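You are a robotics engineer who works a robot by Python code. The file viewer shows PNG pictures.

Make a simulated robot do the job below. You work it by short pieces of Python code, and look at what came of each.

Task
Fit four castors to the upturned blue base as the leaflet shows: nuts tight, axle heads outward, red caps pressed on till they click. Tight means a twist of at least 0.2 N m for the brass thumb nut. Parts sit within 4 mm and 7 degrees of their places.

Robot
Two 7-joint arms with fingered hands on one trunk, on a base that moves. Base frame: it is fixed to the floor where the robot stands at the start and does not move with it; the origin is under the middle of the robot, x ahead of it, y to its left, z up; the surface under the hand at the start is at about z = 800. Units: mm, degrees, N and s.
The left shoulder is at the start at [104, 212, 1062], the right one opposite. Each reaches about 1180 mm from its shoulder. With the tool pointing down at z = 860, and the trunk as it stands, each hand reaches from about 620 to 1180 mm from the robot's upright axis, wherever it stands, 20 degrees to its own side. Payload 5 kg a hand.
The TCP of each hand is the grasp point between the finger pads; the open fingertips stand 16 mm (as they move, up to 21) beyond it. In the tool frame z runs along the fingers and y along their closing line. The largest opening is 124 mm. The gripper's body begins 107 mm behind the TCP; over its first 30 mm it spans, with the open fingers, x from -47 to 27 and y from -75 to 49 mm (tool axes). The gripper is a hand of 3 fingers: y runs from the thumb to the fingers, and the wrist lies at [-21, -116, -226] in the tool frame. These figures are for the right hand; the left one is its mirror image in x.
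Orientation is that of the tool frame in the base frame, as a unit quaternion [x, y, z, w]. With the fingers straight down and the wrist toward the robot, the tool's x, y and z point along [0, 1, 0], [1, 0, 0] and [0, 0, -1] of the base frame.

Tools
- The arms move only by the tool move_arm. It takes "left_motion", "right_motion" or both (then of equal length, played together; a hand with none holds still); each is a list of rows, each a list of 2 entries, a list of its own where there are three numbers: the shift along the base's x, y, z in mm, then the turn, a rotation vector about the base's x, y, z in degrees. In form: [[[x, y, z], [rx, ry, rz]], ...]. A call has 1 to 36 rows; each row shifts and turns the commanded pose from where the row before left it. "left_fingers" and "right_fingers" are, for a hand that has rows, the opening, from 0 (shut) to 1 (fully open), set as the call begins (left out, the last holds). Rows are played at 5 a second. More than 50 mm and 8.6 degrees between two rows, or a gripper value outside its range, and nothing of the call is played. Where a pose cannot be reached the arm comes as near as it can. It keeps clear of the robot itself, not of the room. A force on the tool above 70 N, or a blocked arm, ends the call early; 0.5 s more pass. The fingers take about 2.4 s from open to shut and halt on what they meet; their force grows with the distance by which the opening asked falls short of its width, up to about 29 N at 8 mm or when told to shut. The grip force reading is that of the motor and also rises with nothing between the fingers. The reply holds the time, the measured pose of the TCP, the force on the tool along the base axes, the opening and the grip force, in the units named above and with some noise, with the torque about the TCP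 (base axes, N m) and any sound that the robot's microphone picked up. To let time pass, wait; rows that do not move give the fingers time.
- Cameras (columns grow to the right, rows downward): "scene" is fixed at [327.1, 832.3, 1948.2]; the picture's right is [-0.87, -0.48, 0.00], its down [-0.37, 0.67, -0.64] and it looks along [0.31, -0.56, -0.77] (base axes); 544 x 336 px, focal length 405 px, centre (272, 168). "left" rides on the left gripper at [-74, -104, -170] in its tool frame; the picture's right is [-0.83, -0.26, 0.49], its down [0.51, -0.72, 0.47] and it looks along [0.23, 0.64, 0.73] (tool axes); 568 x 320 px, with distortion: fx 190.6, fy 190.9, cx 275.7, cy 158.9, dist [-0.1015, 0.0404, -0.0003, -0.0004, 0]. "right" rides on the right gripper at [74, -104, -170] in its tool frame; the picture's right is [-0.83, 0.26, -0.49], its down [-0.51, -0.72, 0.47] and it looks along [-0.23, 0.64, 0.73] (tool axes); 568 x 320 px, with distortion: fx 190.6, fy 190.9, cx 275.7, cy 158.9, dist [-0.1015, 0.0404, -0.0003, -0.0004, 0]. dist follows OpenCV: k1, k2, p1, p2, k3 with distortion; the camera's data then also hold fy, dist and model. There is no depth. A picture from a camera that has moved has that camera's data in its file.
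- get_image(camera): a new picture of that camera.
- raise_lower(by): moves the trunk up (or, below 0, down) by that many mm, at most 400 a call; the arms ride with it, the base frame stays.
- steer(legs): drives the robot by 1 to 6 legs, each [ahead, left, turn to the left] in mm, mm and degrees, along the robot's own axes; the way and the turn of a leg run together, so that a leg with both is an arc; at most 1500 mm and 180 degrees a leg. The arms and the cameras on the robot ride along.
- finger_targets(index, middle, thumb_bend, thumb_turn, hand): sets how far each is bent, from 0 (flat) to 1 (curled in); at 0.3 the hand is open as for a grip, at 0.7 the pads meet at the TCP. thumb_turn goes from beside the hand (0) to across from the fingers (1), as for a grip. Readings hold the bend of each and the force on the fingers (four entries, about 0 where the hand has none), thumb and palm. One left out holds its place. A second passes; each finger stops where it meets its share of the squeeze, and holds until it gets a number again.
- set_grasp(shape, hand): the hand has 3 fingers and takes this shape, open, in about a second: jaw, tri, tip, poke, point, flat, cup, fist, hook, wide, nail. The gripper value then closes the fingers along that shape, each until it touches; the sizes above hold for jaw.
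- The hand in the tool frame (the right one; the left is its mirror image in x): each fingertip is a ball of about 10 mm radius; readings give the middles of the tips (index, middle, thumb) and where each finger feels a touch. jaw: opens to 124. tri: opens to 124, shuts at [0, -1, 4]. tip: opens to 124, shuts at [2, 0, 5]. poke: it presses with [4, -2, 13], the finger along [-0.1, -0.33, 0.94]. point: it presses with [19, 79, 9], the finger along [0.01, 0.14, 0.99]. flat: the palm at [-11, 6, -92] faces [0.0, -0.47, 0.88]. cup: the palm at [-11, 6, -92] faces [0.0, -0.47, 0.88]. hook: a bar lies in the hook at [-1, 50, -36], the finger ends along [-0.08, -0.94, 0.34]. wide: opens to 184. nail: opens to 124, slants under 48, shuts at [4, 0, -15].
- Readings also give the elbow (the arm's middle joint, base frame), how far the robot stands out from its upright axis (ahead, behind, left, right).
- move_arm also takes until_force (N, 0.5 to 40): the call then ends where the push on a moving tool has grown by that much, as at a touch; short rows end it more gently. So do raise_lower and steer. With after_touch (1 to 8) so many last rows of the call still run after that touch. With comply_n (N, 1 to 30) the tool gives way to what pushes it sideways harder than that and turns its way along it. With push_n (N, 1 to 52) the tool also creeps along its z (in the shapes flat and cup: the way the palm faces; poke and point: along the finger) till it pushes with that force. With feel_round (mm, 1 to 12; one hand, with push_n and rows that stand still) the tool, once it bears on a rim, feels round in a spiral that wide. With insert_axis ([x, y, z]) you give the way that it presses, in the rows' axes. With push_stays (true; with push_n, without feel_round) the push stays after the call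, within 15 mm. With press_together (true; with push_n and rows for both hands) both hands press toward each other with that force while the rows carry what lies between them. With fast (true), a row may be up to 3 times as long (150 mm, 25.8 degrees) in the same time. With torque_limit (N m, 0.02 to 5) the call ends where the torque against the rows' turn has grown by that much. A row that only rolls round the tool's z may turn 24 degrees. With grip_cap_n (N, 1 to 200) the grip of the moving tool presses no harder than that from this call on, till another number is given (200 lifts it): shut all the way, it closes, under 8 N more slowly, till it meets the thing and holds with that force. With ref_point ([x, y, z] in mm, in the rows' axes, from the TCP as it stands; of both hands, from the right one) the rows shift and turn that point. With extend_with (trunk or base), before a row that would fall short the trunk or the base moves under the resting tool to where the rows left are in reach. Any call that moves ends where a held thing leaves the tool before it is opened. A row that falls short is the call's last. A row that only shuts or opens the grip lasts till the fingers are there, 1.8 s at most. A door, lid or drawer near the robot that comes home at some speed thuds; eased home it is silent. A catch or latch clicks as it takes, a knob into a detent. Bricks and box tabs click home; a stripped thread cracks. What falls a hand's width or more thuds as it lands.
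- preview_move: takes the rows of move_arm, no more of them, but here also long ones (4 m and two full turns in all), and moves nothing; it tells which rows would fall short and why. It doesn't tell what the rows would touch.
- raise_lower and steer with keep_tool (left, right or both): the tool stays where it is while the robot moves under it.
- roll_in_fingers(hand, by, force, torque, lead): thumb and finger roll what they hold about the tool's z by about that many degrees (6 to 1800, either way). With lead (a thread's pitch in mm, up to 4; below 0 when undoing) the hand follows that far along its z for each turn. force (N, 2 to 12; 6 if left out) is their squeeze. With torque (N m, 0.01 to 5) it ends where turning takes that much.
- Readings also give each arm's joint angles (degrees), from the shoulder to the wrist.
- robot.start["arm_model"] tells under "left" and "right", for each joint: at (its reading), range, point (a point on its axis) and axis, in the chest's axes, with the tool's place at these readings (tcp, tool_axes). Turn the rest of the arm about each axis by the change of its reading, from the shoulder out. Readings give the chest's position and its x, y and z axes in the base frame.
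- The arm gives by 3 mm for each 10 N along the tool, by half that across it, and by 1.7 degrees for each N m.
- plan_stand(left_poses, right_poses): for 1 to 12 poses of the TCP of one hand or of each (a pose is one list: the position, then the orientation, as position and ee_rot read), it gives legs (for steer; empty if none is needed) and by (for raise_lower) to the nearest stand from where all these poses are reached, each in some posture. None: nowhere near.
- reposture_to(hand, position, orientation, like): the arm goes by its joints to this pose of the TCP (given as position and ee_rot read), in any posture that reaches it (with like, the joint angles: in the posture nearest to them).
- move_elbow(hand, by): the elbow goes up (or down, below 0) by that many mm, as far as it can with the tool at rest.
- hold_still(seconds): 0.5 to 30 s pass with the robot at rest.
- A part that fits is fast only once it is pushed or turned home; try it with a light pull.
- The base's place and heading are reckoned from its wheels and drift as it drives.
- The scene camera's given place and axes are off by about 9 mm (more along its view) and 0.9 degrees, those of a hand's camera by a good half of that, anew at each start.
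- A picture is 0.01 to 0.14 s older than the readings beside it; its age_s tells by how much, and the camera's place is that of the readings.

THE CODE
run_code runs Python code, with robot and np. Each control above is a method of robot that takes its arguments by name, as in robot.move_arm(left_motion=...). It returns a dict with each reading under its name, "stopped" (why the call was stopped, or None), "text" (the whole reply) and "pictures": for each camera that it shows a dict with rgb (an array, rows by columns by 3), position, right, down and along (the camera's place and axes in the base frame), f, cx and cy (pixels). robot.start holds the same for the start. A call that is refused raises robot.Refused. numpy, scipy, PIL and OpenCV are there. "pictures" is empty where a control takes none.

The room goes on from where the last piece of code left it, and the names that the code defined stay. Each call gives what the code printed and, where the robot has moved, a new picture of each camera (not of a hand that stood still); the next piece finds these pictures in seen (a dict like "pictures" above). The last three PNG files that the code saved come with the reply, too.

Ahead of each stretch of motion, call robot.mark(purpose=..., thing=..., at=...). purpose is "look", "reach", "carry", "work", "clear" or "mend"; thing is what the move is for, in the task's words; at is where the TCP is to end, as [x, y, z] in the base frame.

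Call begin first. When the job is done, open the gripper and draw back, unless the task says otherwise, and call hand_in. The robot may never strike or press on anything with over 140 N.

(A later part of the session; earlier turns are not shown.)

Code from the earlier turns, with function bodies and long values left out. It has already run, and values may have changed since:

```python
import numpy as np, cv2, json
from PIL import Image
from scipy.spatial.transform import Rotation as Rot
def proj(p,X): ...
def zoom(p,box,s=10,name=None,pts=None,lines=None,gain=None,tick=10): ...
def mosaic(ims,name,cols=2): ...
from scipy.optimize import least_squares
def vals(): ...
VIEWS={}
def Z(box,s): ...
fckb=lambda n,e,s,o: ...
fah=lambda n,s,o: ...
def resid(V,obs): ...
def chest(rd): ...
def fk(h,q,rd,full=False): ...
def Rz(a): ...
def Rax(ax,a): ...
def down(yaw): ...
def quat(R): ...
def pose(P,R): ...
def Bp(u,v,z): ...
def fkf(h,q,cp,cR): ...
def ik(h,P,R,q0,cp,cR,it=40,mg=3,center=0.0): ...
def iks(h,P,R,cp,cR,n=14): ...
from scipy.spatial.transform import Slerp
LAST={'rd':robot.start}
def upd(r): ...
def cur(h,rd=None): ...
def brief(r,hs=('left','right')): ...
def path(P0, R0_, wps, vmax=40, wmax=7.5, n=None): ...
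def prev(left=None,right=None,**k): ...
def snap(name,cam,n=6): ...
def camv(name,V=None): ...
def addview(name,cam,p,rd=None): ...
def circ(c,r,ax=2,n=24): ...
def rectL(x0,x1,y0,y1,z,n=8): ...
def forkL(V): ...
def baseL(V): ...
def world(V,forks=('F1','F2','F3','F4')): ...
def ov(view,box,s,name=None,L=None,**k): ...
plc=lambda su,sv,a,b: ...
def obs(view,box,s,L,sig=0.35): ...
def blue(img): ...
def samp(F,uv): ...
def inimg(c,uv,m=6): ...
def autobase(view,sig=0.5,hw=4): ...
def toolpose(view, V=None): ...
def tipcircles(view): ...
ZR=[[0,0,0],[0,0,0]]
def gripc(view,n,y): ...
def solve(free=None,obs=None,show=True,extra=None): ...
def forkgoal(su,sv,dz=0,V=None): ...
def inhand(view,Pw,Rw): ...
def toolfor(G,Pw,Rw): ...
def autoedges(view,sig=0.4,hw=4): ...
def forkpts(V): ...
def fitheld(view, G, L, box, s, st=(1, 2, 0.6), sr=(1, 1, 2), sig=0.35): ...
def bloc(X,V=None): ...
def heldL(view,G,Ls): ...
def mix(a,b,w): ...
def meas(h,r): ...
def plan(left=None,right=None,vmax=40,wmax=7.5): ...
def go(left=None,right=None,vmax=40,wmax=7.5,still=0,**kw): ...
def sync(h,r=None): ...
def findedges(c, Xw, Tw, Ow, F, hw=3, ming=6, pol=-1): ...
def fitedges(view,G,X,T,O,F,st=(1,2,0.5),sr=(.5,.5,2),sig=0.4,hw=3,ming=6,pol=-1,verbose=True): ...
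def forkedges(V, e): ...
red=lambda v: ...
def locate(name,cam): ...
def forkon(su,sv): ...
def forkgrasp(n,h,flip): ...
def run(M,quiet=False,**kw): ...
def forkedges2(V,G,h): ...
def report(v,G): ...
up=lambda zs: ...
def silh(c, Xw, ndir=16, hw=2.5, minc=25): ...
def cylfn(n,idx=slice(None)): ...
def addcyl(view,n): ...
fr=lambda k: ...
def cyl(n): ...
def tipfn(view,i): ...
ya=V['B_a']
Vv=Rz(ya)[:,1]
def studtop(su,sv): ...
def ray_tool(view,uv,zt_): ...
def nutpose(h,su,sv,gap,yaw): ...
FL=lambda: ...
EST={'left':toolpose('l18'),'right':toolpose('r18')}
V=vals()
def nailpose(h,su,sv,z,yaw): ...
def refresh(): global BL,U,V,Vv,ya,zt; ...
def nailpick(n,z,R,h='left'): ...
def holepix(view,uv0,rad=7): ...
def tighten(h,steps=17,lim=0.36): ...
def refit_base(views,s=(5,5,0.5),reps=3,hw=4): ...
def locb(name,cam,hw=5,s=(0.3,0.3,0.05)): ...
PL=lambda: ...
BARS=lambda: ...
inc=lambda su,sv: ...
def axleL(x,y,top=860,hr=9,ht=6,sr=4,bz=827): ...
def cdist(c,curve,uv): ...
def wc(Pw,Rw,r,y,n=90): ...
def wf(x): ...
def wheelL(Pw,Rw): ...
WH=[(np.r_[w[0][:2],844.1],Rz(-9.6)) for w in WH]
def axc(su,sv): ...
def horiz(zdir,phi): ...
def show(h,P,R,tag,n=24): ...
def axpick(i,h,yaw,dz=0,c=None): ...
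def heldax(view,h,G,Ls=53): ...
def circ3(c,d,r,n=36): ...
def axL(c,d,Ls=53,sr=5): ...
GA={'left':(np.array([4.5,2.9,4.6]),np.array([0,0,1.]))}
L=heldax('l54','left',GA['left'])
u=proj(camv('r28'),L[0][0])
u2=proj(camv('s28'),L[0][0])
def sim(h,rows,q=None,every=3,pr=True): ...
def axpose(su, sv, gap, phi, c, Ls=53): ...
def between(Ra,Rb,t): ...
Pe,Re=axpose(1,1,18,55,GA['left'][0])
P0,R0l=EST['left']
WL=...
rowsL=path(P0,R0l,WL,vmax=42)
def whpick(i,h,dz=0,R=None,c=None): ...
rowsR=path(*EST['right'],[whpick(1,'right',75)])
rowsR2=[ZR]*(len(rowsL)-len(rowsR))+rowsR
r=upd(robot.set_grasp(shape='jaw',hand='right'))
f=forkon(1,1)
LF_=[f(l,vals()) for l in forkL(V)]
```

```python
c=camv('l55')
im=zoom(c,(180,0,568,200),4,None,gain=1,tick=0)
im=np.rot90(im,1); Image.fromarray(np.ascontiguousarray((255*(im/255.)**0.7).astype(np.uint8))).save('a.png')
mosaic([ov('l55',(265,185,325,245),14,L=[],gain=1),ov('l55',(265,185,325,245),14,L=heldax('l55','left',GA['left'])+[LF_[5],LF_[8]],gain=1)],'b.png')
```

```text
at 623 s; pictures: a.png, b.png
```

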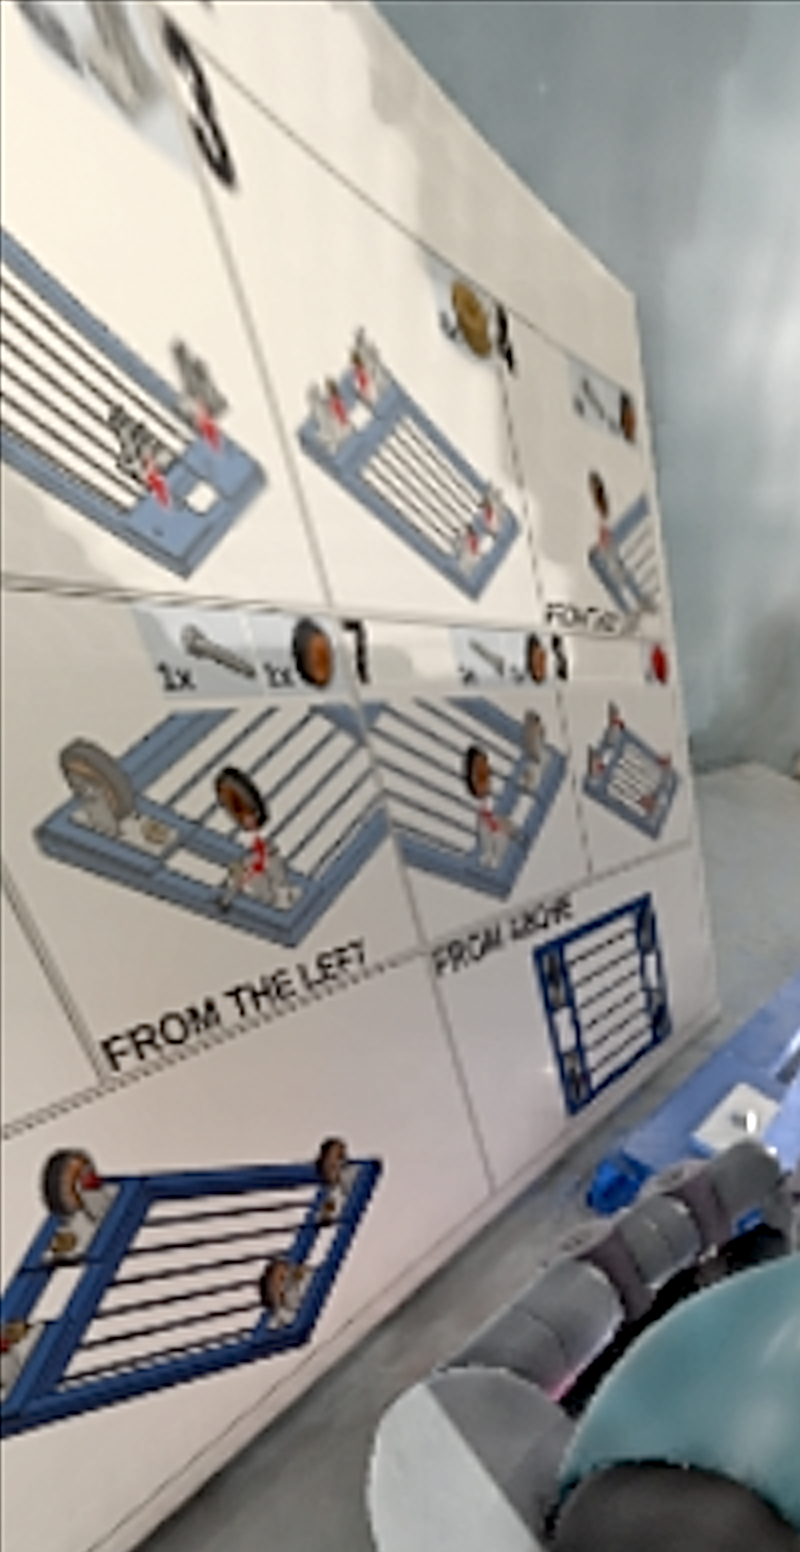

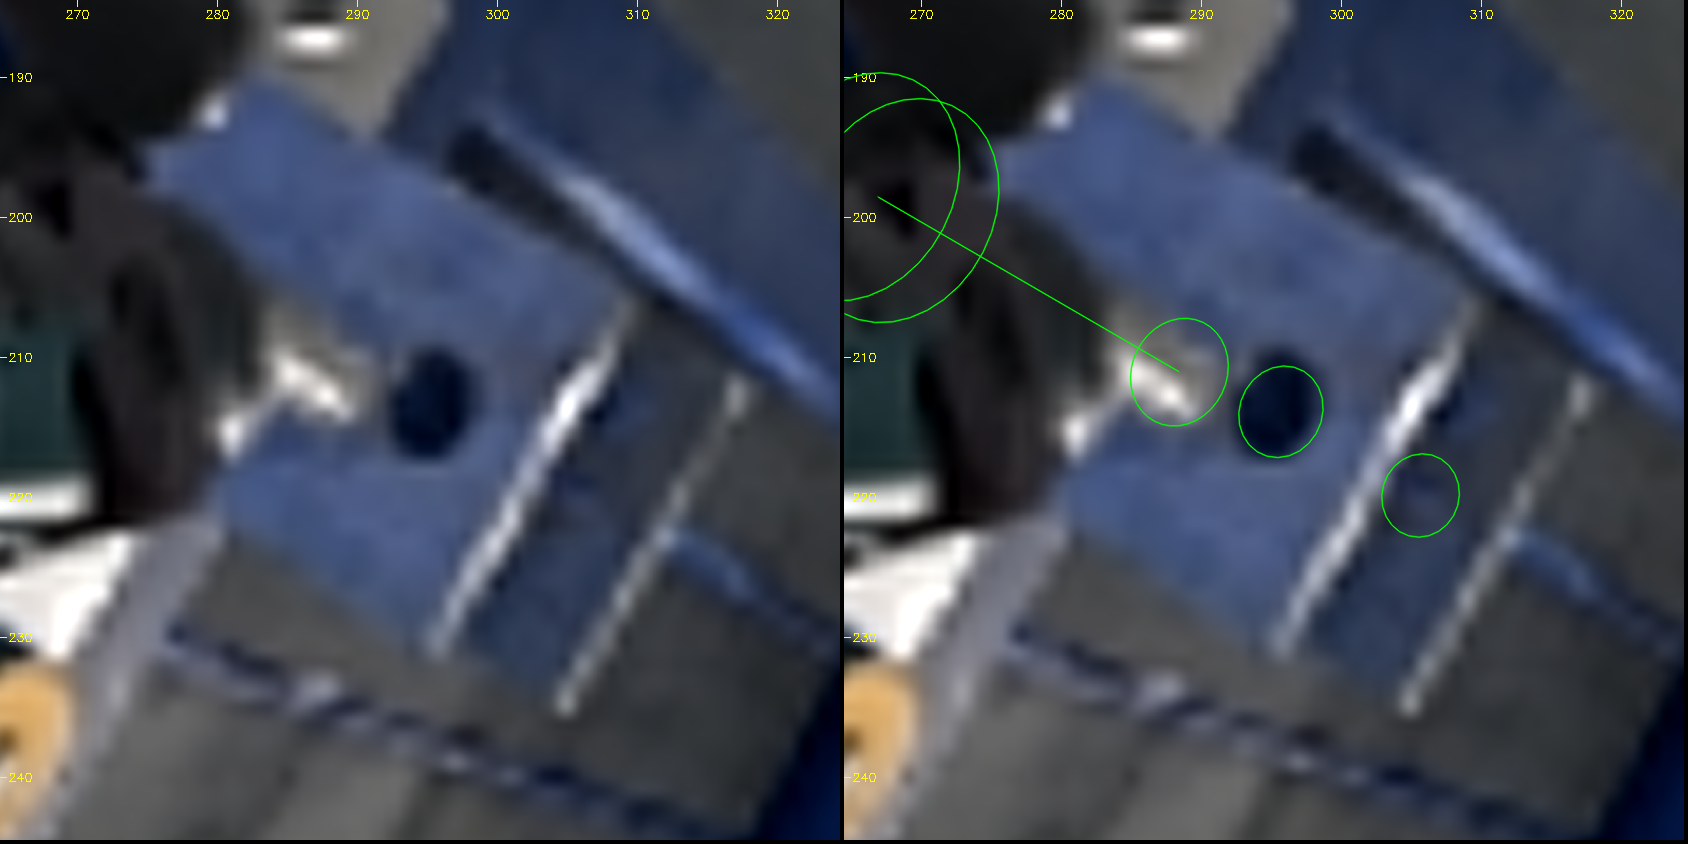

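```python
EST['right']=mix(EST['right'],toolpose('r29'),0.5)
Pg,Rg=whpick(1,'right')
r=go(right=[(Pg,Rg)],vmax=16,still=1,right_fingers=0.69,grip_cap_n=200)
snap('r30','right')
P,R=toolpose('r30'); print(R.T@(WH[1][0]-P))
ov('r30',(220,130,340,270),7,'a.png',L=wheelL(*WH[1])+tipcircles('r30'))
```

```text
right aim [ 797.2  -381.05  848.1 ] off [-0.4  -1.65 -1.5 ] cam off [ 0.13 -2.14 -0.8 ] ang [ 0.14  0.12 -0.18]
t 626.9 stopped: None
  right P [796.8, -382.7, 846.6] F [-1.0, -0.3, 0.7] M [0.01, -0.01, -0.03] w 84.4 grip 0.0 ff [0.1, 0.0, 0.0, 0.0, 0.1, 0.0] 
     q [94.8, 76.4, -51.9, 119.5, 58.4, -75.3, 51.8] elb [327.1, -641.0, 1001.9] tips [[7.4, 51.6, 4.8], [-15.9, 53.4, 4.2], [0.2, -54.2, 3.4]]
  >> right joints allow a turn about the tool's z of: [120.0, -210.0]
[-1.42 -0.48  3.2 ]
at 627 s; pictures: scene, right, a.png
```

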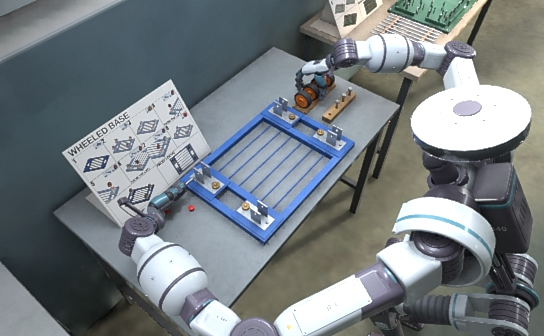

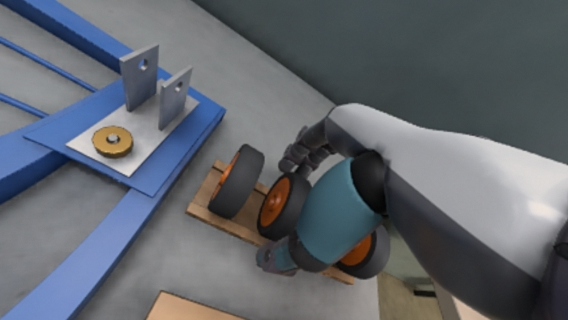

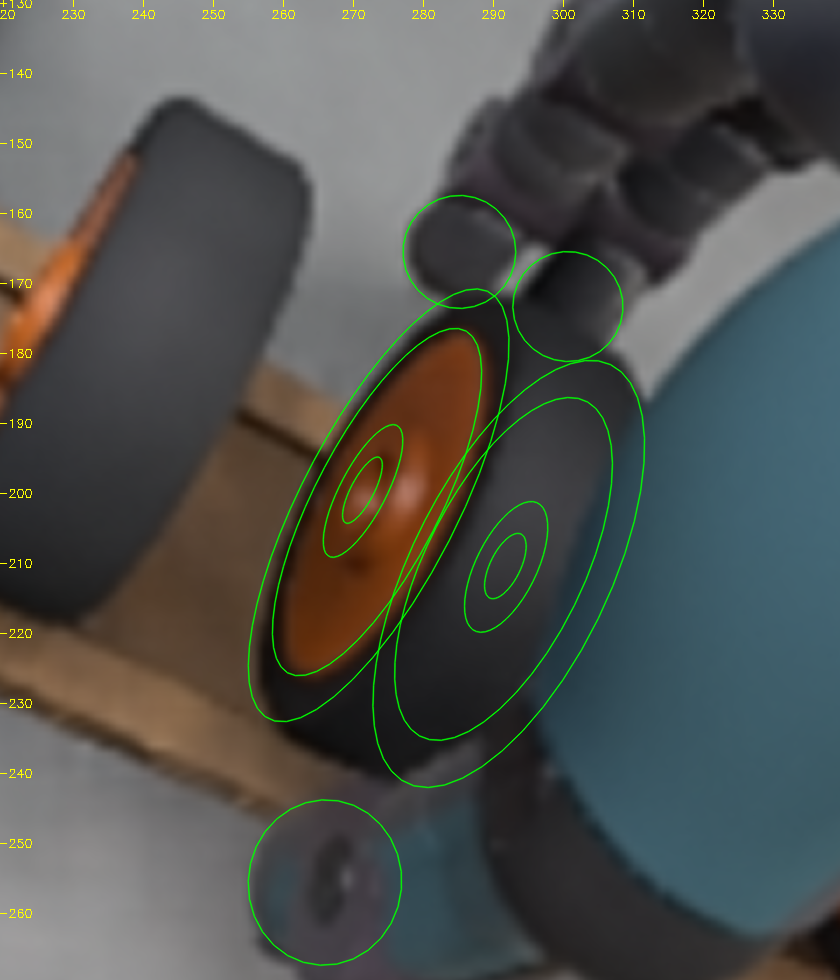

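```python
d=1.6*Vv+[0,0,0.8]
r=run({'right_motion':[[d.tolist(),[0,0,0]]]+[ZR]*5},right_fingers=0,grip_cap_n=14)
print(r['right_touch'])
snap('r31','right')
P,R=toolpose('r31'); print(R.T@(WH[1][0]-P))
ov('r31',(220,130,340,270),7,'a.png',L=wheelL(*WH[1]))
```

```text
right aim [ 797.51 -380.01  848.7 ] off [-1.41 -0.39 -1.3 ] cam off [ 0.15 -0.71 -1.43] ang [ 0.21  0.13 -0.16]
t 628.3 stopped: None
  right P [796.1, -380.4, 847.4] F [0.8, -1.2, -0.6] M [0.03, 0.0, 0.0] w 68.4 grip 14.0 ff [8.7, 4.3, 0.0, 0.0, 12.8, 0.0] 
     q [94.9, 76.2, -51.9, 119.6, 58.3, -75.5, 51.9] elb [324.5, -640.5, 1003.8] tips [[8.2, 43.4, 5.5], [-16.1, 43.7, 5.0], [0.6, -45.2, 4.2]]
  >> right joints allow a turn about the tool's z of: [120.0, -210.0]
[[6.9, 37.5, 5.3], [-14.0, 37.0, 5.5], [-0.5, -37.3, 2.6]]
[-3.91 -0.38  3.16]
at 628 s; pictures: scene, right, a.png
```

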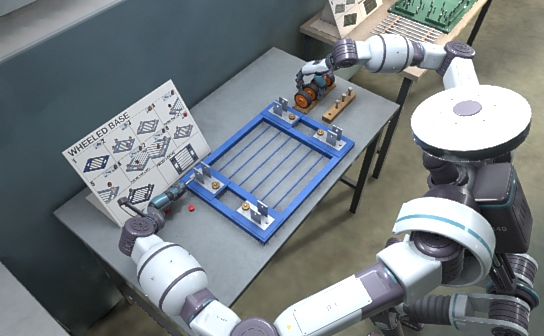

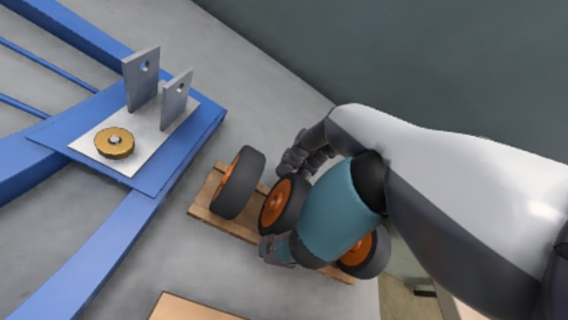

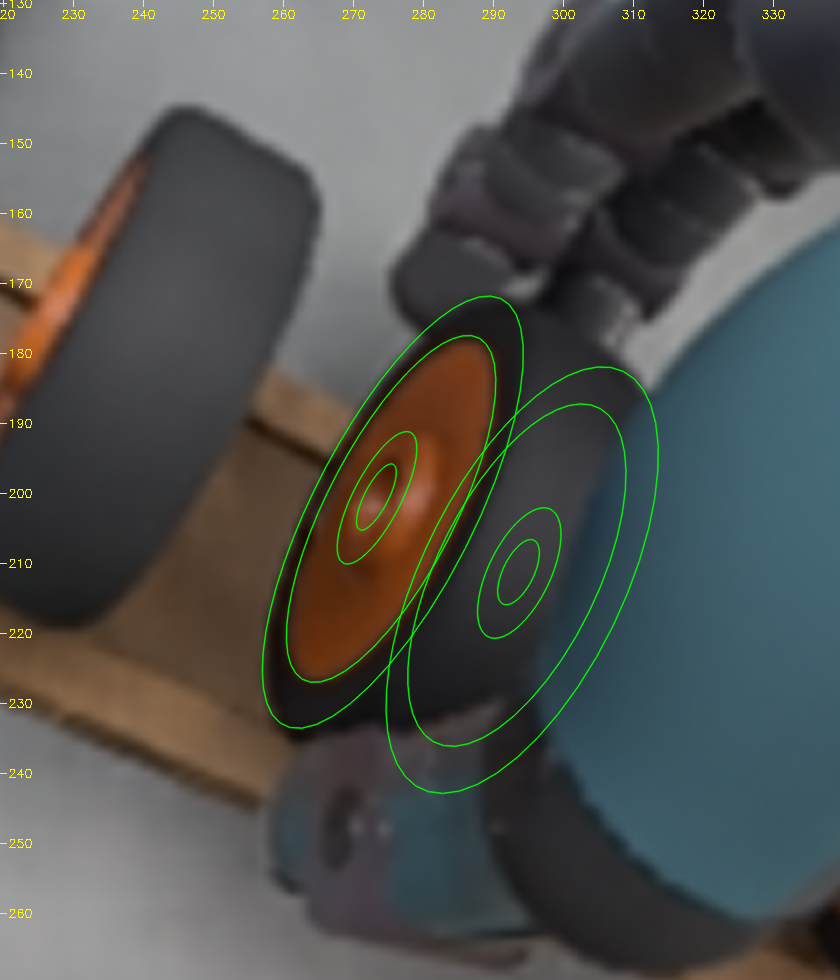

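```python
GW={'right':inhand('r31',WH[1][0]-0.5*Vv,WH[1][1])}; print(GW)
def whpose(su,sv,h,dz=0,d=(0,0,0),tilt=0): return toolfor(GW[h],axc(su,sv)+[0,0,dz]+np.array(d),Rax(Vv,tilt)@Rz(ya))
Pe,Re=whpose(1,1,'right',62); P0,R0r=EST['right']
WRp=[(P0+[0,0,45],R0r),(P0+[10,35,105],R0r),((P0+Pe)/2*[1,1,0]+[0,0,980],Re),(Pe+[-5,-25,16],Re),(Pe,Re)]
rows=path(P0,R0r,WRp,vmax=42); sim('right',rows)
print(robot.preview_move(right_motion=rows)['text'])
robot.mark(purpose='carry',thing='wheel',at=whpose(1,1,'right')[0].tolist())
r=run({'right_motion':rows+[ZR]}); print(r['right_touch'],r['left_touch'])
snap('r32','right'); snap('l56','left')
def heldW(view,h):
    P,R=toolpose(view); return P+R@GW[h][0],R@GW[h][1]
Lw=wheelL(*heldW('r32','right')); La=heldax('l56','left',GA['left'])
ov('r32',(170,140,330,290),7,'a.png',L=LF_+Lw+La)
ov('l56',(255,170,385,290),8,'b.png',L=LF_+Lw+La,gain=1)
```

```text
{'right': (array([-4.41, -0.38,  3.15]), array([[ 0.,  1.,  0.],
       [ 1., -0., -0.],
       [-0.,  0., -1.]]))}
0 [ 798. -380.  869.] q [ 97.  76. -51. 120.  60. -77.  51.] e 0.6 elb [ 329. -639. 1008.] wr [ 680. -382. 1094.] tip [ 797. -380.  811.]
3 [ 810. -335.  957.] q [106.  68. -48. 118.  63. -91.  51.] e 0.0 elb [ 394. -615. 1009.] wr [ 693. -337. 1182.] tip [ 810. -335.  899.]
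6 [ 835. -229.  974.] q [ 111.   54.  -51.  117.   58. -100.   59.] e 0.0 elb [ 491. -554.  999.] wr [ 718. -230. 1199.] tip [ 835. -228.  916.]
9 [ 863. -104.  980.] q [ 116.   39.  -56.  112.   53. -106.   66.] e 0.0 elb [ 580. -462. 1002.] wr [ 746. -105. 1206.] tip [ 863. -104.  922.]
12 [892.  12. 978.] q [ 118.   26.  -61.  103.   49. -108.   70.] e 0.0 elb [ 636. -363. 1010.] wr [ 774.   11. 1203.] tip [891.  12. 920.]
15 [920. 126. 968.] q [ 121.   13.  -65.   92.   45. -106.   72.] e 0.0 elb [ 667. -260. 1021.] wr [ 802.  125. 1194.] tip [919. 126. 910.]
18 [935. 200. 944.] q [ 121.    5.  -68.   83.   42. -103.   74.] e 0.2 elb [ 673. -192. 1020.] wr [ 818.  199. 1170.] tip [935. 200. 886.]
every row is in reach
right fingertips at the last pose, as now bent (base frame): [[979.0, 202.0, 938.0], [975.0, 177.0, 938.0], [890.0, 209.0, 940.0]]
right aim [935.44 199.71 944.36] off [-0.84  2.79 -1.76] cam off [-2.27  2.62 -0.91] ang [-0.02  0.1  -0.17]
t 632.7 stopped: None
  right P [934.6, 202.5, 942.6] F [-0.5, 0.4, -0.5] M [0.01, 0.02, -0.04] w 68.0 grip 13.9 ff [8.2, 4.2, 0.0, 0.0, 12.7, 0.1] 
     q [126.2, 6.8, -75.8, 82.2, 50.0, -98.2, 78.2] elb [673.3, -203.4, 1063.4] tips [[8.2, 43.4, 5.5], [-16.1, 43.7, 5.0], [0.6, -45.2, 4.2]]
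  >> right joints allow a turn about the tool's z of: [90.0, -150.0]
[[7.0, 36.8, 6.2], [-14.8, 36.6, 5.0], [-0.3, -36.9, 4.0]] [[-3.4, 7.5, 3.6], [11.7, 8.7, 4.2], [1.8, -6.0, 3.0]]
at 633 s; pictures: scene, right, a.png, b.png
```

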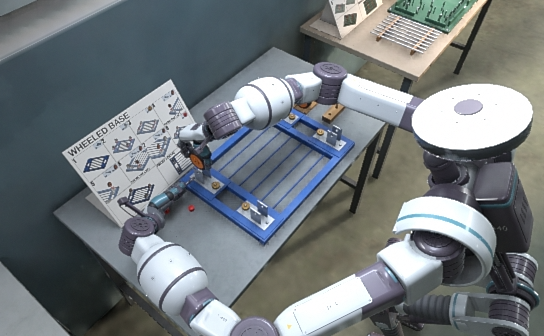

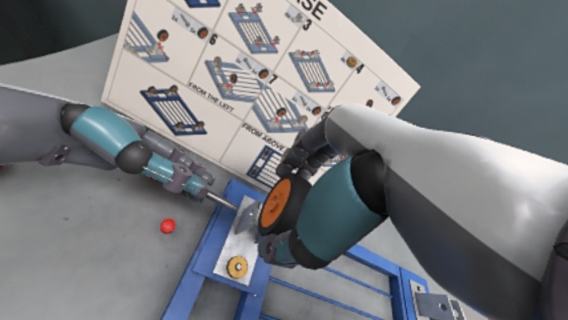

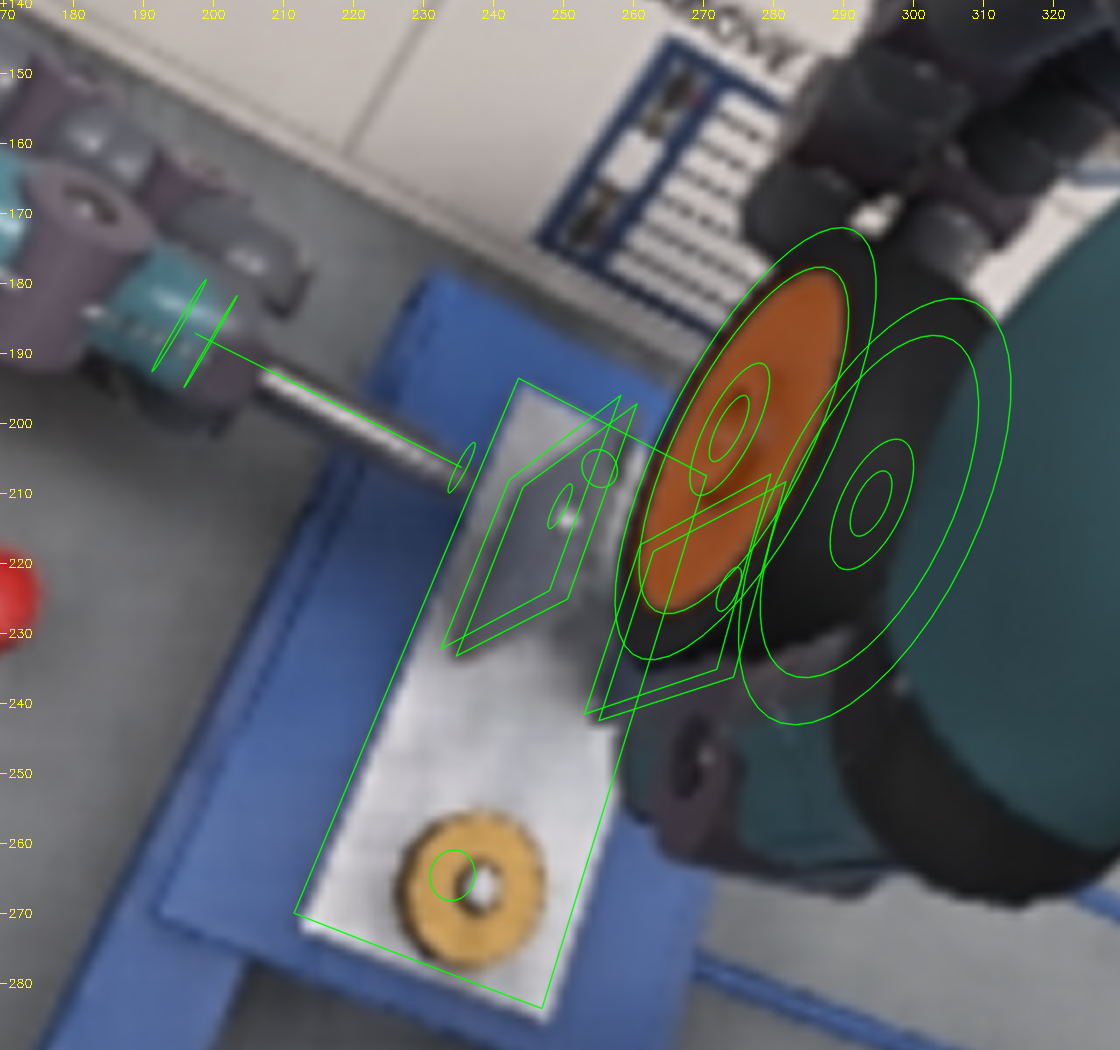

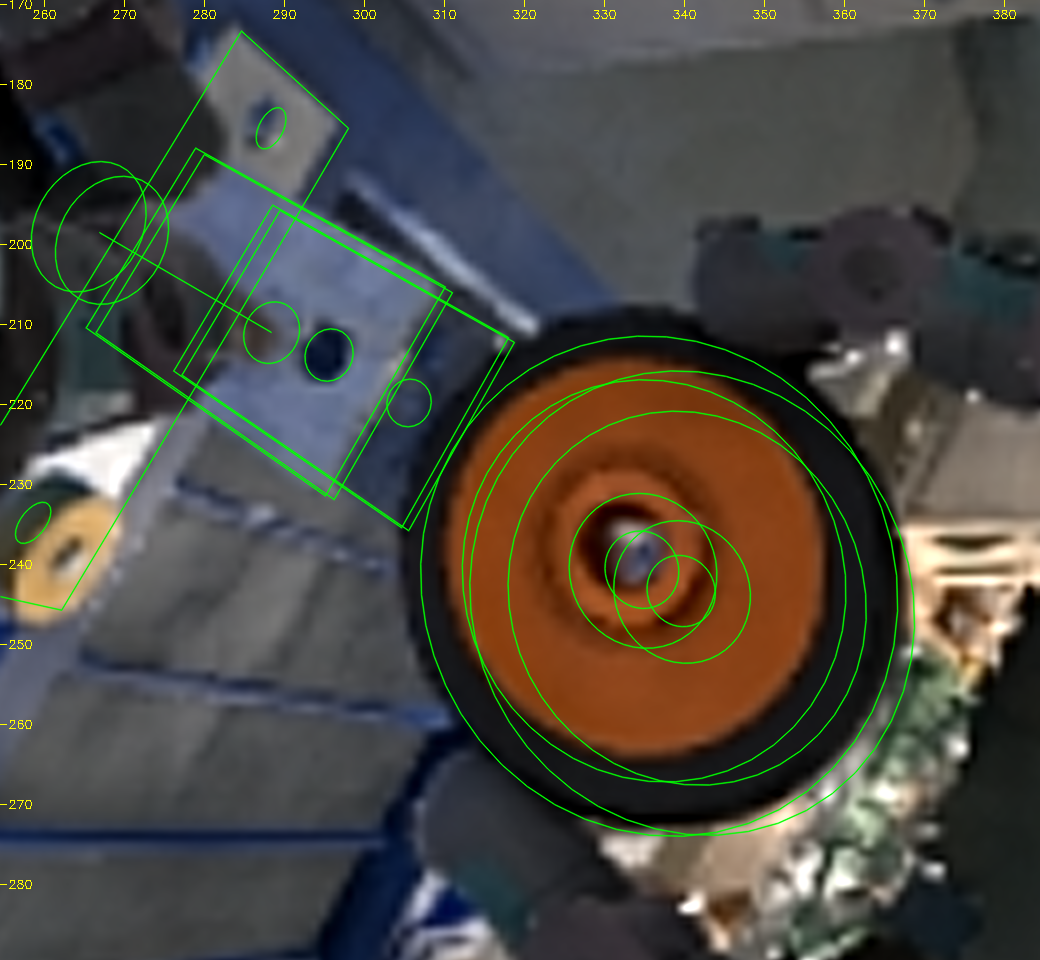

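```python
zoom(camv('r32'),(195,165,305,295),9,'a.png',gain=1)
zoom(camv('l56'),(245,165,375,280),10,'b.png',gain=1)
```

```text
at 633 s; pictures: a.png, b.png
```

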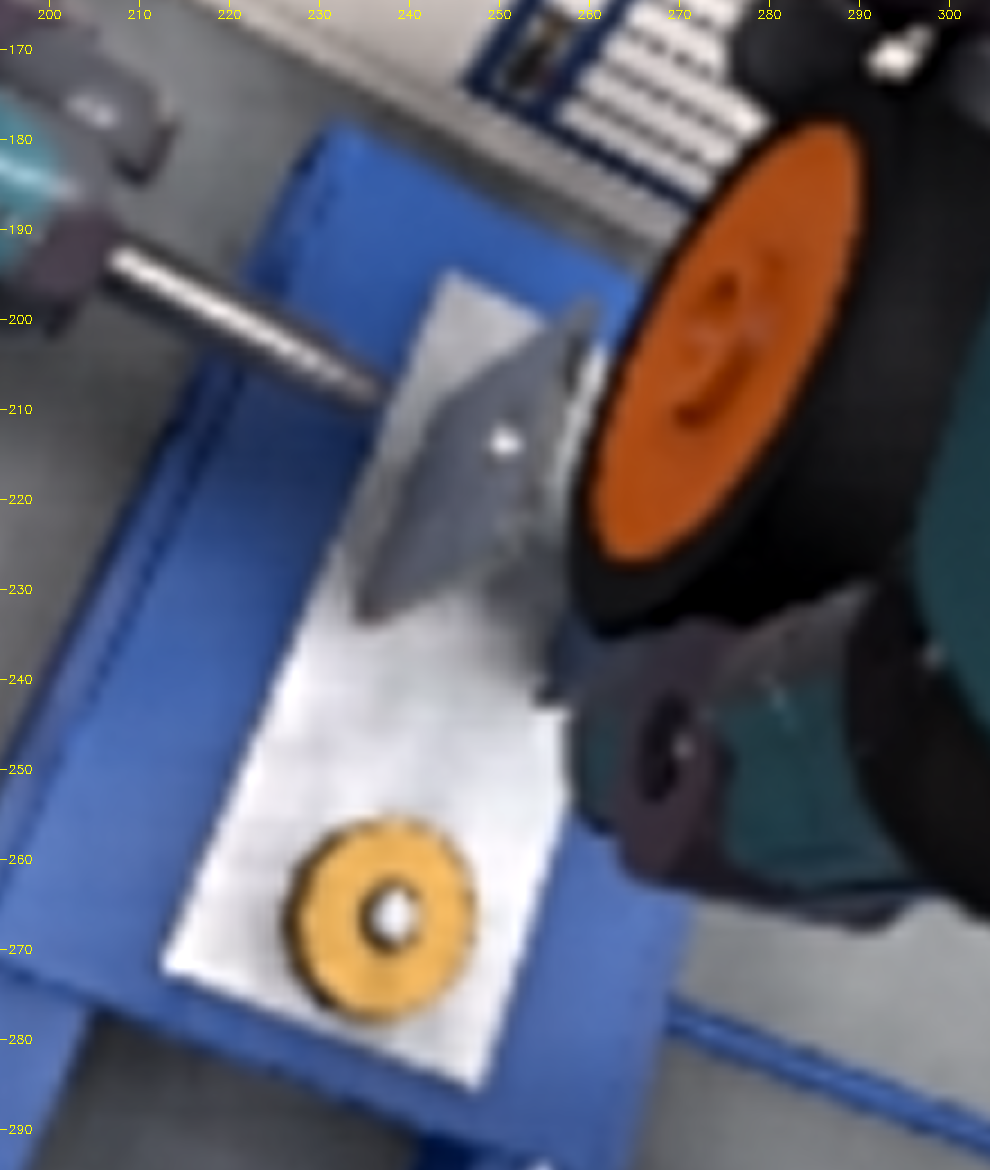

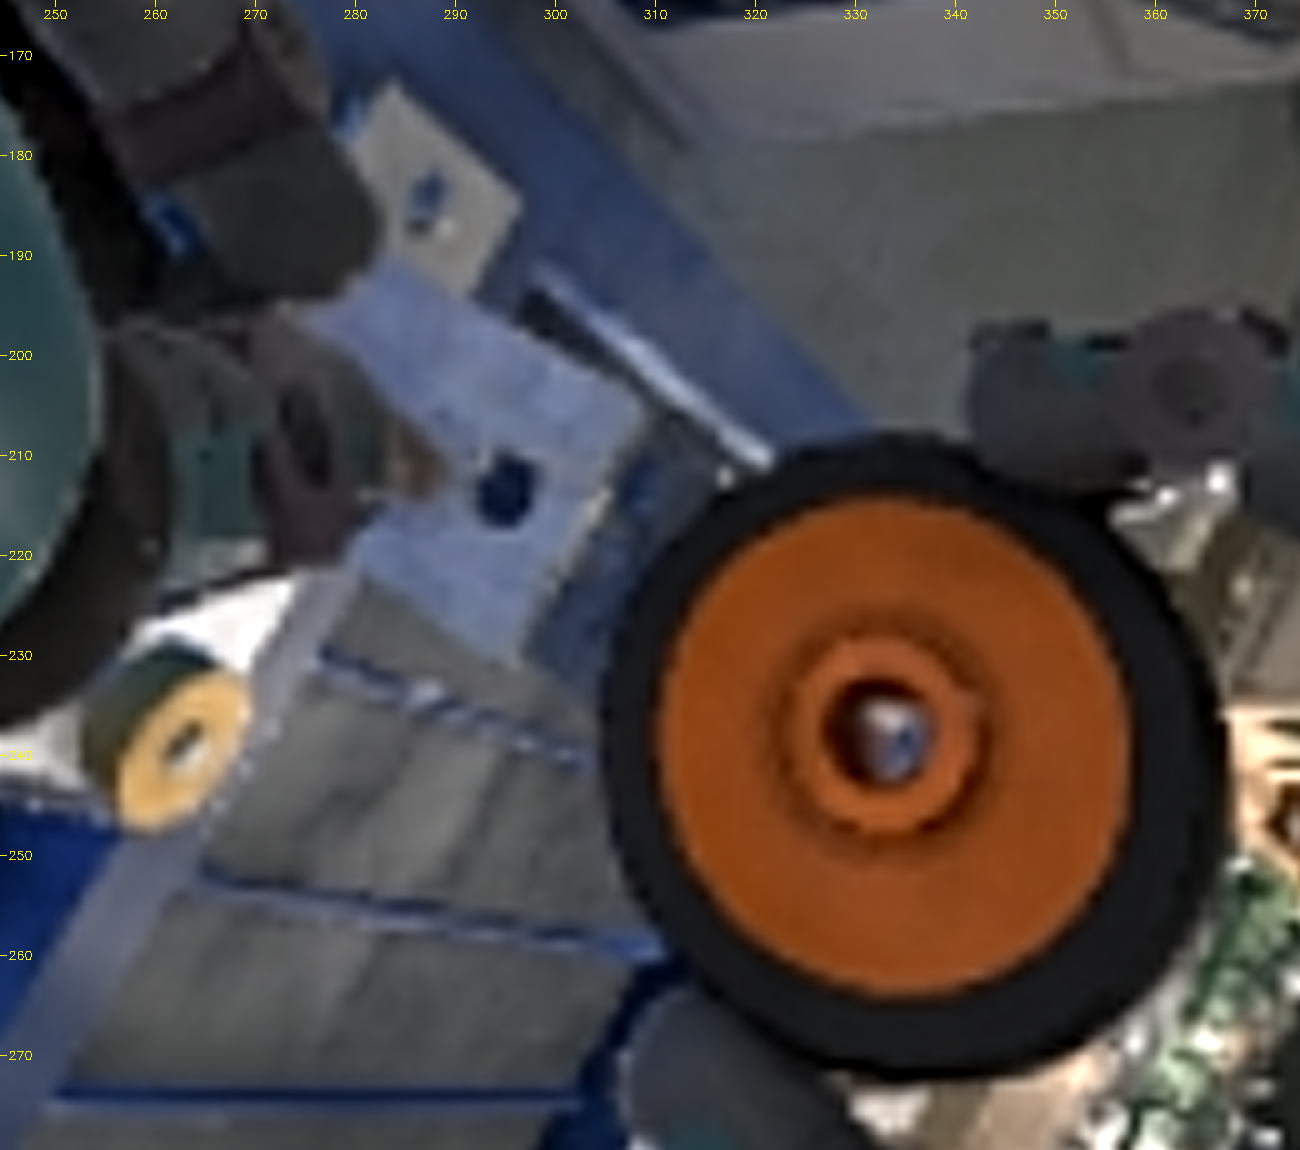

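```python
def rv(r): return Rot.from_rotvec(np.radians(r)).as_matrix()
class Loc:
    def __init__(s,su,sv):
        s.su,s.sv=su,sv; s.C=axc(su,sv); s.R=Rz(ya); s.O=[]; s.views=[]; s.par={}; s.x={}
        s.hA='left' if sv>0 else 'right'; s.hW='right' if sv>0 else 'left'
    def F(s,p): # x toward the pin, y outward, z above the axle
        return s.C+(np.array(p,float)*[s.su,s.sv,1])@s.R.T
    def loc(s,X): return ((np.array(X)-s.C)@s.R)
    def P(s,k,m,sg):
        if k not in s.par: s.par[k]=(np.atleast_1d(np.array(m,float)),np.atleast_1d(np.array(sg,float))); s.x[k]=s.par[k][0].copy()
    def view(s,v):
        if v in s.views: return
        s.views.append(v); h=VIEWS[v]['cam']; s.P(h+'t',[0]*3,[2]*3); s.P(h+'r',[0]*3,[.3]*3); s.P(v+'t',[0]*3,[.6]*3); s.P(v+'r',[0]*3,[.06]*3)
        s.__dict__.setdefault('base',{})[v]=(camv(v),toolpose(v))
    def tool(s,v):
        h=VIEWS[v]['cam']; P,R=s.base[v][1]; return P+s.x[h+'t']+s.x[v+'t'],rv(s.x[h+'r']+s.x[v+'r'])@R
    def cam(s,v):
        c,(P,R)=s.base[v]; P2,R2=s.tool(v); D=R2@R.T; q=dict(c); q['position']=P2+D@(c['position']-P)
        for k in('right','down','along'): q[k]=D@c[k]
        return q
    def gw(s): G=s.GW0; return G[0]+s.x['wt'],rv(s.x['wr'])@G[1]
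    def wheel(s,v): P,R=s.tool(v); g=s.gw(); return P+R@g[0],R@g[1]
    def ga(s): d=np.r_[np.tan(np.radians(s.x['ad'])),1]; return s.x['ac'],d/np.linalg.norm(d)
    def axle(s,v): P,R=s.tool(v); c,d=s.ga(); return P+R@c,R@d
    def setW(s,G,st=(1,1,1),sr=(1,1.5,1)): s.GW0=G; s.P('wt',[0]*3,st); s.P('wr',[0]*3,sr); s.P('wo',WSH[:4],[.15,.4,.3,.3])
    def setA(s,c,sc=(.7,.7,.7),d=(0,0),sd=2.5): s.P('ac',c,sc); s.P('ad',d,[sd,sd]); s.P('al',ALEN[0],ALEN[1])
    def add(s,v,box,z,L,other=None):
        s.view(v); zz=Z(box,z)
        if other: s.view(other)
        for l in L: s.O.append((v,other,l[0],l[1],np.array([zz(*p) for p in np.atleast_2d(l[2])]),l[3] if len(l)>3 else 0.35))
    def curve(s,o):
        v,ot,k,a,uv,sg=o; vw=v if VIEWS[v]['cam']==s.hW else ot; va=v if VIEWS[v]['cam']==s.hA else ot
        if k=='p': return s.F(a)
        if k=='w': return np.array(a,float)
        if k=='l': return s.F(a)
        if k in('o','h','hc'):
            Pw,Rw=s.wheel(vw); Ro,Ho,rb,Hb=s.x['wo']; y=a*s.sv
            return wc(Pw,Rw,Ro,y*Ho) if k=='o' else wc(Pw,Rw,rb,y*Hb,40) if k=='h' else Pw+Rw@[0,y*Hb,0]
        c,d=s.axle(va)
        if k=='tip': return c+(s.x['al'][0]-a)*d
        if k=='ax': return np.array([c-10*d,c+70*d])
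    def res(s,o):
        X=s.curve(o); c=s.cam(o[0])
        return ((proj(c,X)-o[4][0]) if X.ndim==1 else cdist(c,X,o[4]))/o[5]
    def solve(s,show=True):
        ks=list(s.par); n=np.cumsum([0]+[len(s.par[k][0]) for k in ks]); m=np.concatenate([s.par[k][0] for k in ks]); sg=np.concatenate([s.par[k][1] for k in ks])
        def f(x):
            for i,k in enumerate(ks): s.x[k]=x[n[i]:n[i+1]].copy()
            r=np.concatenate([s.res(o) for o in s.O]); r=np.sign(r)*np.sqrt(8*(np.sqrt(1+r*r/4)-1)); return np.r_[r,(x-m)/sg]
        o=least_squares(f,np.concatenate([s.x[k] for k in ks]),x_scale=sg,max_nfev=25); f(o.x); s.cov=np.linalg.inv(o.jac.T@o.jac); s._f=f; s._x=o.x
        if show:
            print('cost',round(o.cost,1),'n',len(o.fun)-len(m),{k:np.round(s.x[k],2).tolist() for k in ks if k[0] in 'wa' or k[:-1] in('left','right')})
            for ob_ in s.O:
                r=s.res(ob_)
                if np.abs(r).max()>2: print(' big',ob_[0],ob_[2],ob_[3],np.round(r*ob_[5],1))
    def sd(s,fn):
        y=fn(); J=[]
        for i in range(len(s._x)):
            x=s._x.copy(); x[i]+=0.01; s._f(x); J.append((fn()-y)/0.01)
        s._f(s._x); J=np.array(J).T; return np.sqrt(np.diag(J@s.cov@J.T))
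    def wstate(s,v): Pw,Rw=s.wheel(v); a=s.R.T@Rw[:,1]; return np.r_[s.loc(Pw),np.degrees([a[0],a[2]])]
    def astate(s,v): c,d=s.axle(v); a=s.R.T@d*(-s.sv); return np.r_[s.loc(c+s.x['al'][0]*d),np.degrees([a[0],a[2]])]
    def report(s,vw=None,va=None):
        if vw: print('wheel u,v,z, du/dv,dz/dv',s.wstate(vw),'sd',s.sd(lambda:s.wstate(vw)))
        if va: print('tip   u,v,z, du/dv,dz/dv',s.astate(va),'sd',s.sd(lambda:s.astate(va)))
    def lines(s,vw=None,va=None,fork=True):
        L=[]
        if fork:
            L+=[s.F(l-[0,0,V['AH']]) for i,l in enumerate(forkL(V)) if i in(0,3,6)]+[s.F(circ([0,y,0],5.5,1)) for y in(-V['CO'],V['CO'])]
        if vw: Pw,Rw=s.wheel(vw); Ro,Ho,rb,Hb=s.x['wo']; L+=[wc(Pw,Rw,Ro,s.sv*Ho),wc(Pw,Rw,rb,s.sv*Hb,40)]
        if va: c,d=s.axle(va); L+=axL(c,d,s.x['al'][0],4)
        return L
    def ov(s,v,box,z,name=None,vw=None,va=None,L=None,**k):
        s.view(v)
        for w in (vw,va):
            if w: s.view(w)
        c=s.cam(v); return zoom(c,box,z,name,lines=[proj(c,l) for l in (s.lines(vw,va) if L is None else L)],**k)
WSH=[28.6,11.3,6.5,13.5]; ALEN=[53,1.5]
ZP=V['FT']-V['AH']; XN,XF,YW=-V['FE2'],V['FE1'],V['FW']; CW,CO,CI,CM,ZT=V['CW'],V['CO'],V['CO']-V['CT'],V['CO']-V['CT']/2,V['CH']-V['AH']
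STUD=[-58,0,848.4-axc(1,1)[2]]
K=Loc(1,1); K.setW(GW['right']); K.setA([4.8,1.8,4.0])
K.add('r32',(195,165),9,[('p',[XN,YW,ZP],(160,970)),('p',[XN,-YW,ZP],(482,1092)),('p',[XF,YW,ZP],(448,268)),('p',STUD,(393,917),0.5),('p',[-CW,CO,ZP],(353,622),.6),('p',[CW,CM,ZT],(592,300),.8),('p',[-CW,-CI,ZP],(532,700),.6),
 ('o',1,[(825,122),(860,160),(850,270),(790,410),(715,515),(640,562),(593,520),(610,410),(680,260),(760,158)]),('ax',0,[(113,263),(245,330),(372,397)],0.5),('tip',0,(385,402),1.0)],other='l56')
K.add('l56',(245,165),10,[('p',[XF,YW,ZP],(393,82),.5),('p',[XF,-YW,ZP],(523,205),.5),('p',[0,CM,0],(505,490)),('p',STUD,(188,748),.5),
 ('o',1,[(660,740),(690,605),(780,520),(890,497),(1010,535),(1100,635),(1131,760),(1105,880),(1010,973),(900,997),(780,962),(690,865)]),('h',1,[(825,733),(879,679),(934,735),(882,788)]),('ax',0,[(420,470)],0.5)],other='r32')
K.add('l55',(265,185),14,[('p',[CW,-CM,ZT],(742,378),.5),('p',[-CW,-CM,ZT],(562,712),.5),('p',[CW,CM,ZT],(632,300),.5),('p',[-CW,CM,ZT],(434,655),.5),('p',[0,CM,0],(432,405))])
K.add('l54',(250,175),11,[('tip',3,(428,408),0.5)])
K.solve(); K.report('r32','l56')
mosaic([K.ov('r32',(195,165,305,295),7,vw='r32',va='l56',gain=1),K.ov('l56',(245,165,375,280),7,vw='r32',va='l56',gain=1)],'a.png')
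```

```text
cost 15.9 n 66 {'wt': [0.45, -0.38, 0.32], 'wr': [0.01, 0.43, -0.07], 'wo': [28.56, 11.4, 6.41, 13.48], 'ac': [4.88, 1.63, 4.18], 'ad': [0.02, -1.57], 'al': [53.85], 'rightt': [1.99, 0.73, -1.47], 'rightr': [0.1, -0.05, -0.11], 'leftt': [-0.4, -1.17, 0.8], 'leftr': [-0.17, 0.17, 0.13]}
wheel u,v,z, du/dv,dz/dv [-1.1   3.8  59.17  0.21  0.51] sd [0.4  0.71 0.54 0.45 0.48]
tip   u,v,z, du/dv,dz/dv [-3.28 37.    2.01  0.55 -1.64] sd [0.48 1.13 1.01 0.77 1.21]
at 633 s; pictures: a.png
```

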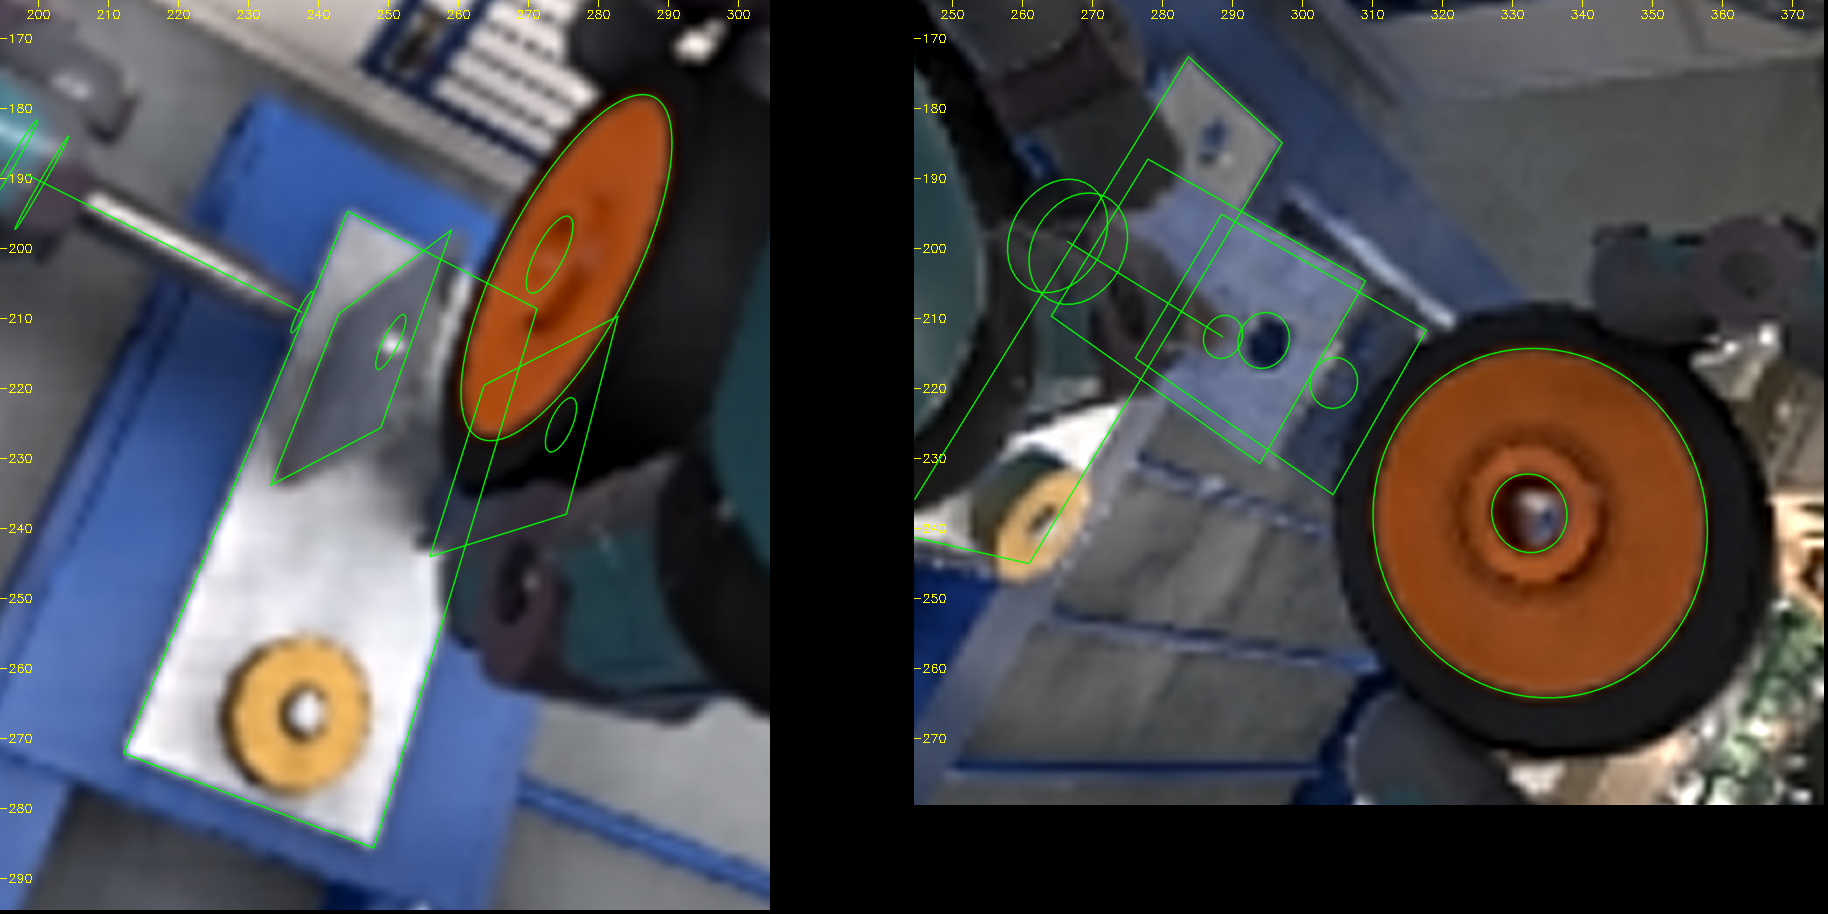

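```python
def toarm(K,h,P,R): return P-K.x[h+'t'],rv(K.x[h+'r']).T@R
def wtarget(K,loc=(0,0,0),tilt=0):
    return toarm(K,K.hW,*toolfor(K.gw(),K.C+K.R@np.array(loc,float),Rax(Vv,tilt)@K.R))
def atarget(K,va,out,du=0,dz=0,frac=1.0):
    # tip at 'out' mm outward of the fork's middle
    P,R=K.tool(va); c,d=K.ga(); dw=R@d; goal=-K.sv*Vv; ax=np.cross(dw,goal); Rn=Rot.from_rotvec(ax*frac).as_matrix()@R
    tip=K.C+K.R@[du,K.sv*out,dz]; return toarm(K,K.hA,tip-Rn@(c+K.x['al'][0]*d),Rn)
def blend(h,v,w=0.45): EST[h]=mix(EST[h],toolpose(v),w)
blend('right','r32'); blend('left','l56')
W=[wtarget(K,(0,0,48)),wtarget(K,(0,0,20)),wtarget(K,(0,0,0))]; A=[atarget(K,'l56',25,frac=0.8)]
print(W[0][0]-EST['right'][0],A[0][0]-EST['left'][0])
r=go(left=A,right=W,vmax=6,still=1,until_force=4)
snap('r33','right'); snap('l57','left')
mosaic([K.ov('r33',(205,150,315,280),8,vw='r33',va='l57',gain=1),K.ov('l57',(250,165,350,260),10,vw='r33',va='l57',gain=1)],'a.png')
mosaic([K.ov('r33',(205,150,315,280),8,L=[],gain=1),K.ov('l57',(250,165,350,260),10,L=[],gain=1)],'b.png'); K.solve(False); K.report('r33','l57')
```

```text
[ -0.36  -2.75 -11.71] [ -0.12 -11.45  -0.81]
left aim [952.41 277.77 882.28] off [0.99 0.33 1.32] cam off [0.74 0.97 1.2 ] ang [-0.22  0.16 -0.03]
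right aim [933.75 198.49 884.12] off [ 0.15 -0.49  0.68] cam off [ 0.54 -1.36  1.46] ang [-0.21  0.25 -0.12]
t 636.0 stopped: None
  left P [953.4, 278.1, 883.6] F [0.8, 1.0, -0.5] M [-0.01, -0.03, 0.03] w 7.4 grip 21.4 ff [14.9, 20.1, 0.0, 0.1, 19.0, 0.0] 
     q [110.3, 56.0, -75.1, 75.8, 136.5, -61.3, 64.9] elb [477.4, 618.6, 990.2] tips [[-9.1, 9.3, 4.6], [15.3, 14.4, 4.2], [0.2, -13.0, 3.5]]
  right P [933.9, 198.0, 884.8] F [-0.1, 0.0, -0.6] M [-0.03, -0.03, 0.01] w 67.5 grip 14.4 ff [9.0, 4.1, 0.1, 0.0, 12.8, 0.0] 
     q [122.7, 7.9, -78.4, 83.7, 47.6, -96.0, 79.8] elb [673.8, -210.8, 1031.7] tips [[8.5, 42.9, 5.0], [-15.5, 43.6, 4.6], [1.1, -44.8, 4.5]]
  >> left joints allow a turn about the tool's z of: [150.0, -70.0]
  >> right joints allow a turn about the tool's z of: [100.0, -160.0]
wheel u,v,z, du/dv,dz/dv [ 0.75 -1.26  1.48  0.12 -0.25] sd [0.91 1.07 0.97 0.45 0.48]
tip   u,v,z, du/dv,dz/dv [ 0.52 26.07  1.45  0.14 -0.57] sd [0.86 1.36 1.23 0.77 1.21]
at 636 s; pictures: scene, right, left
```

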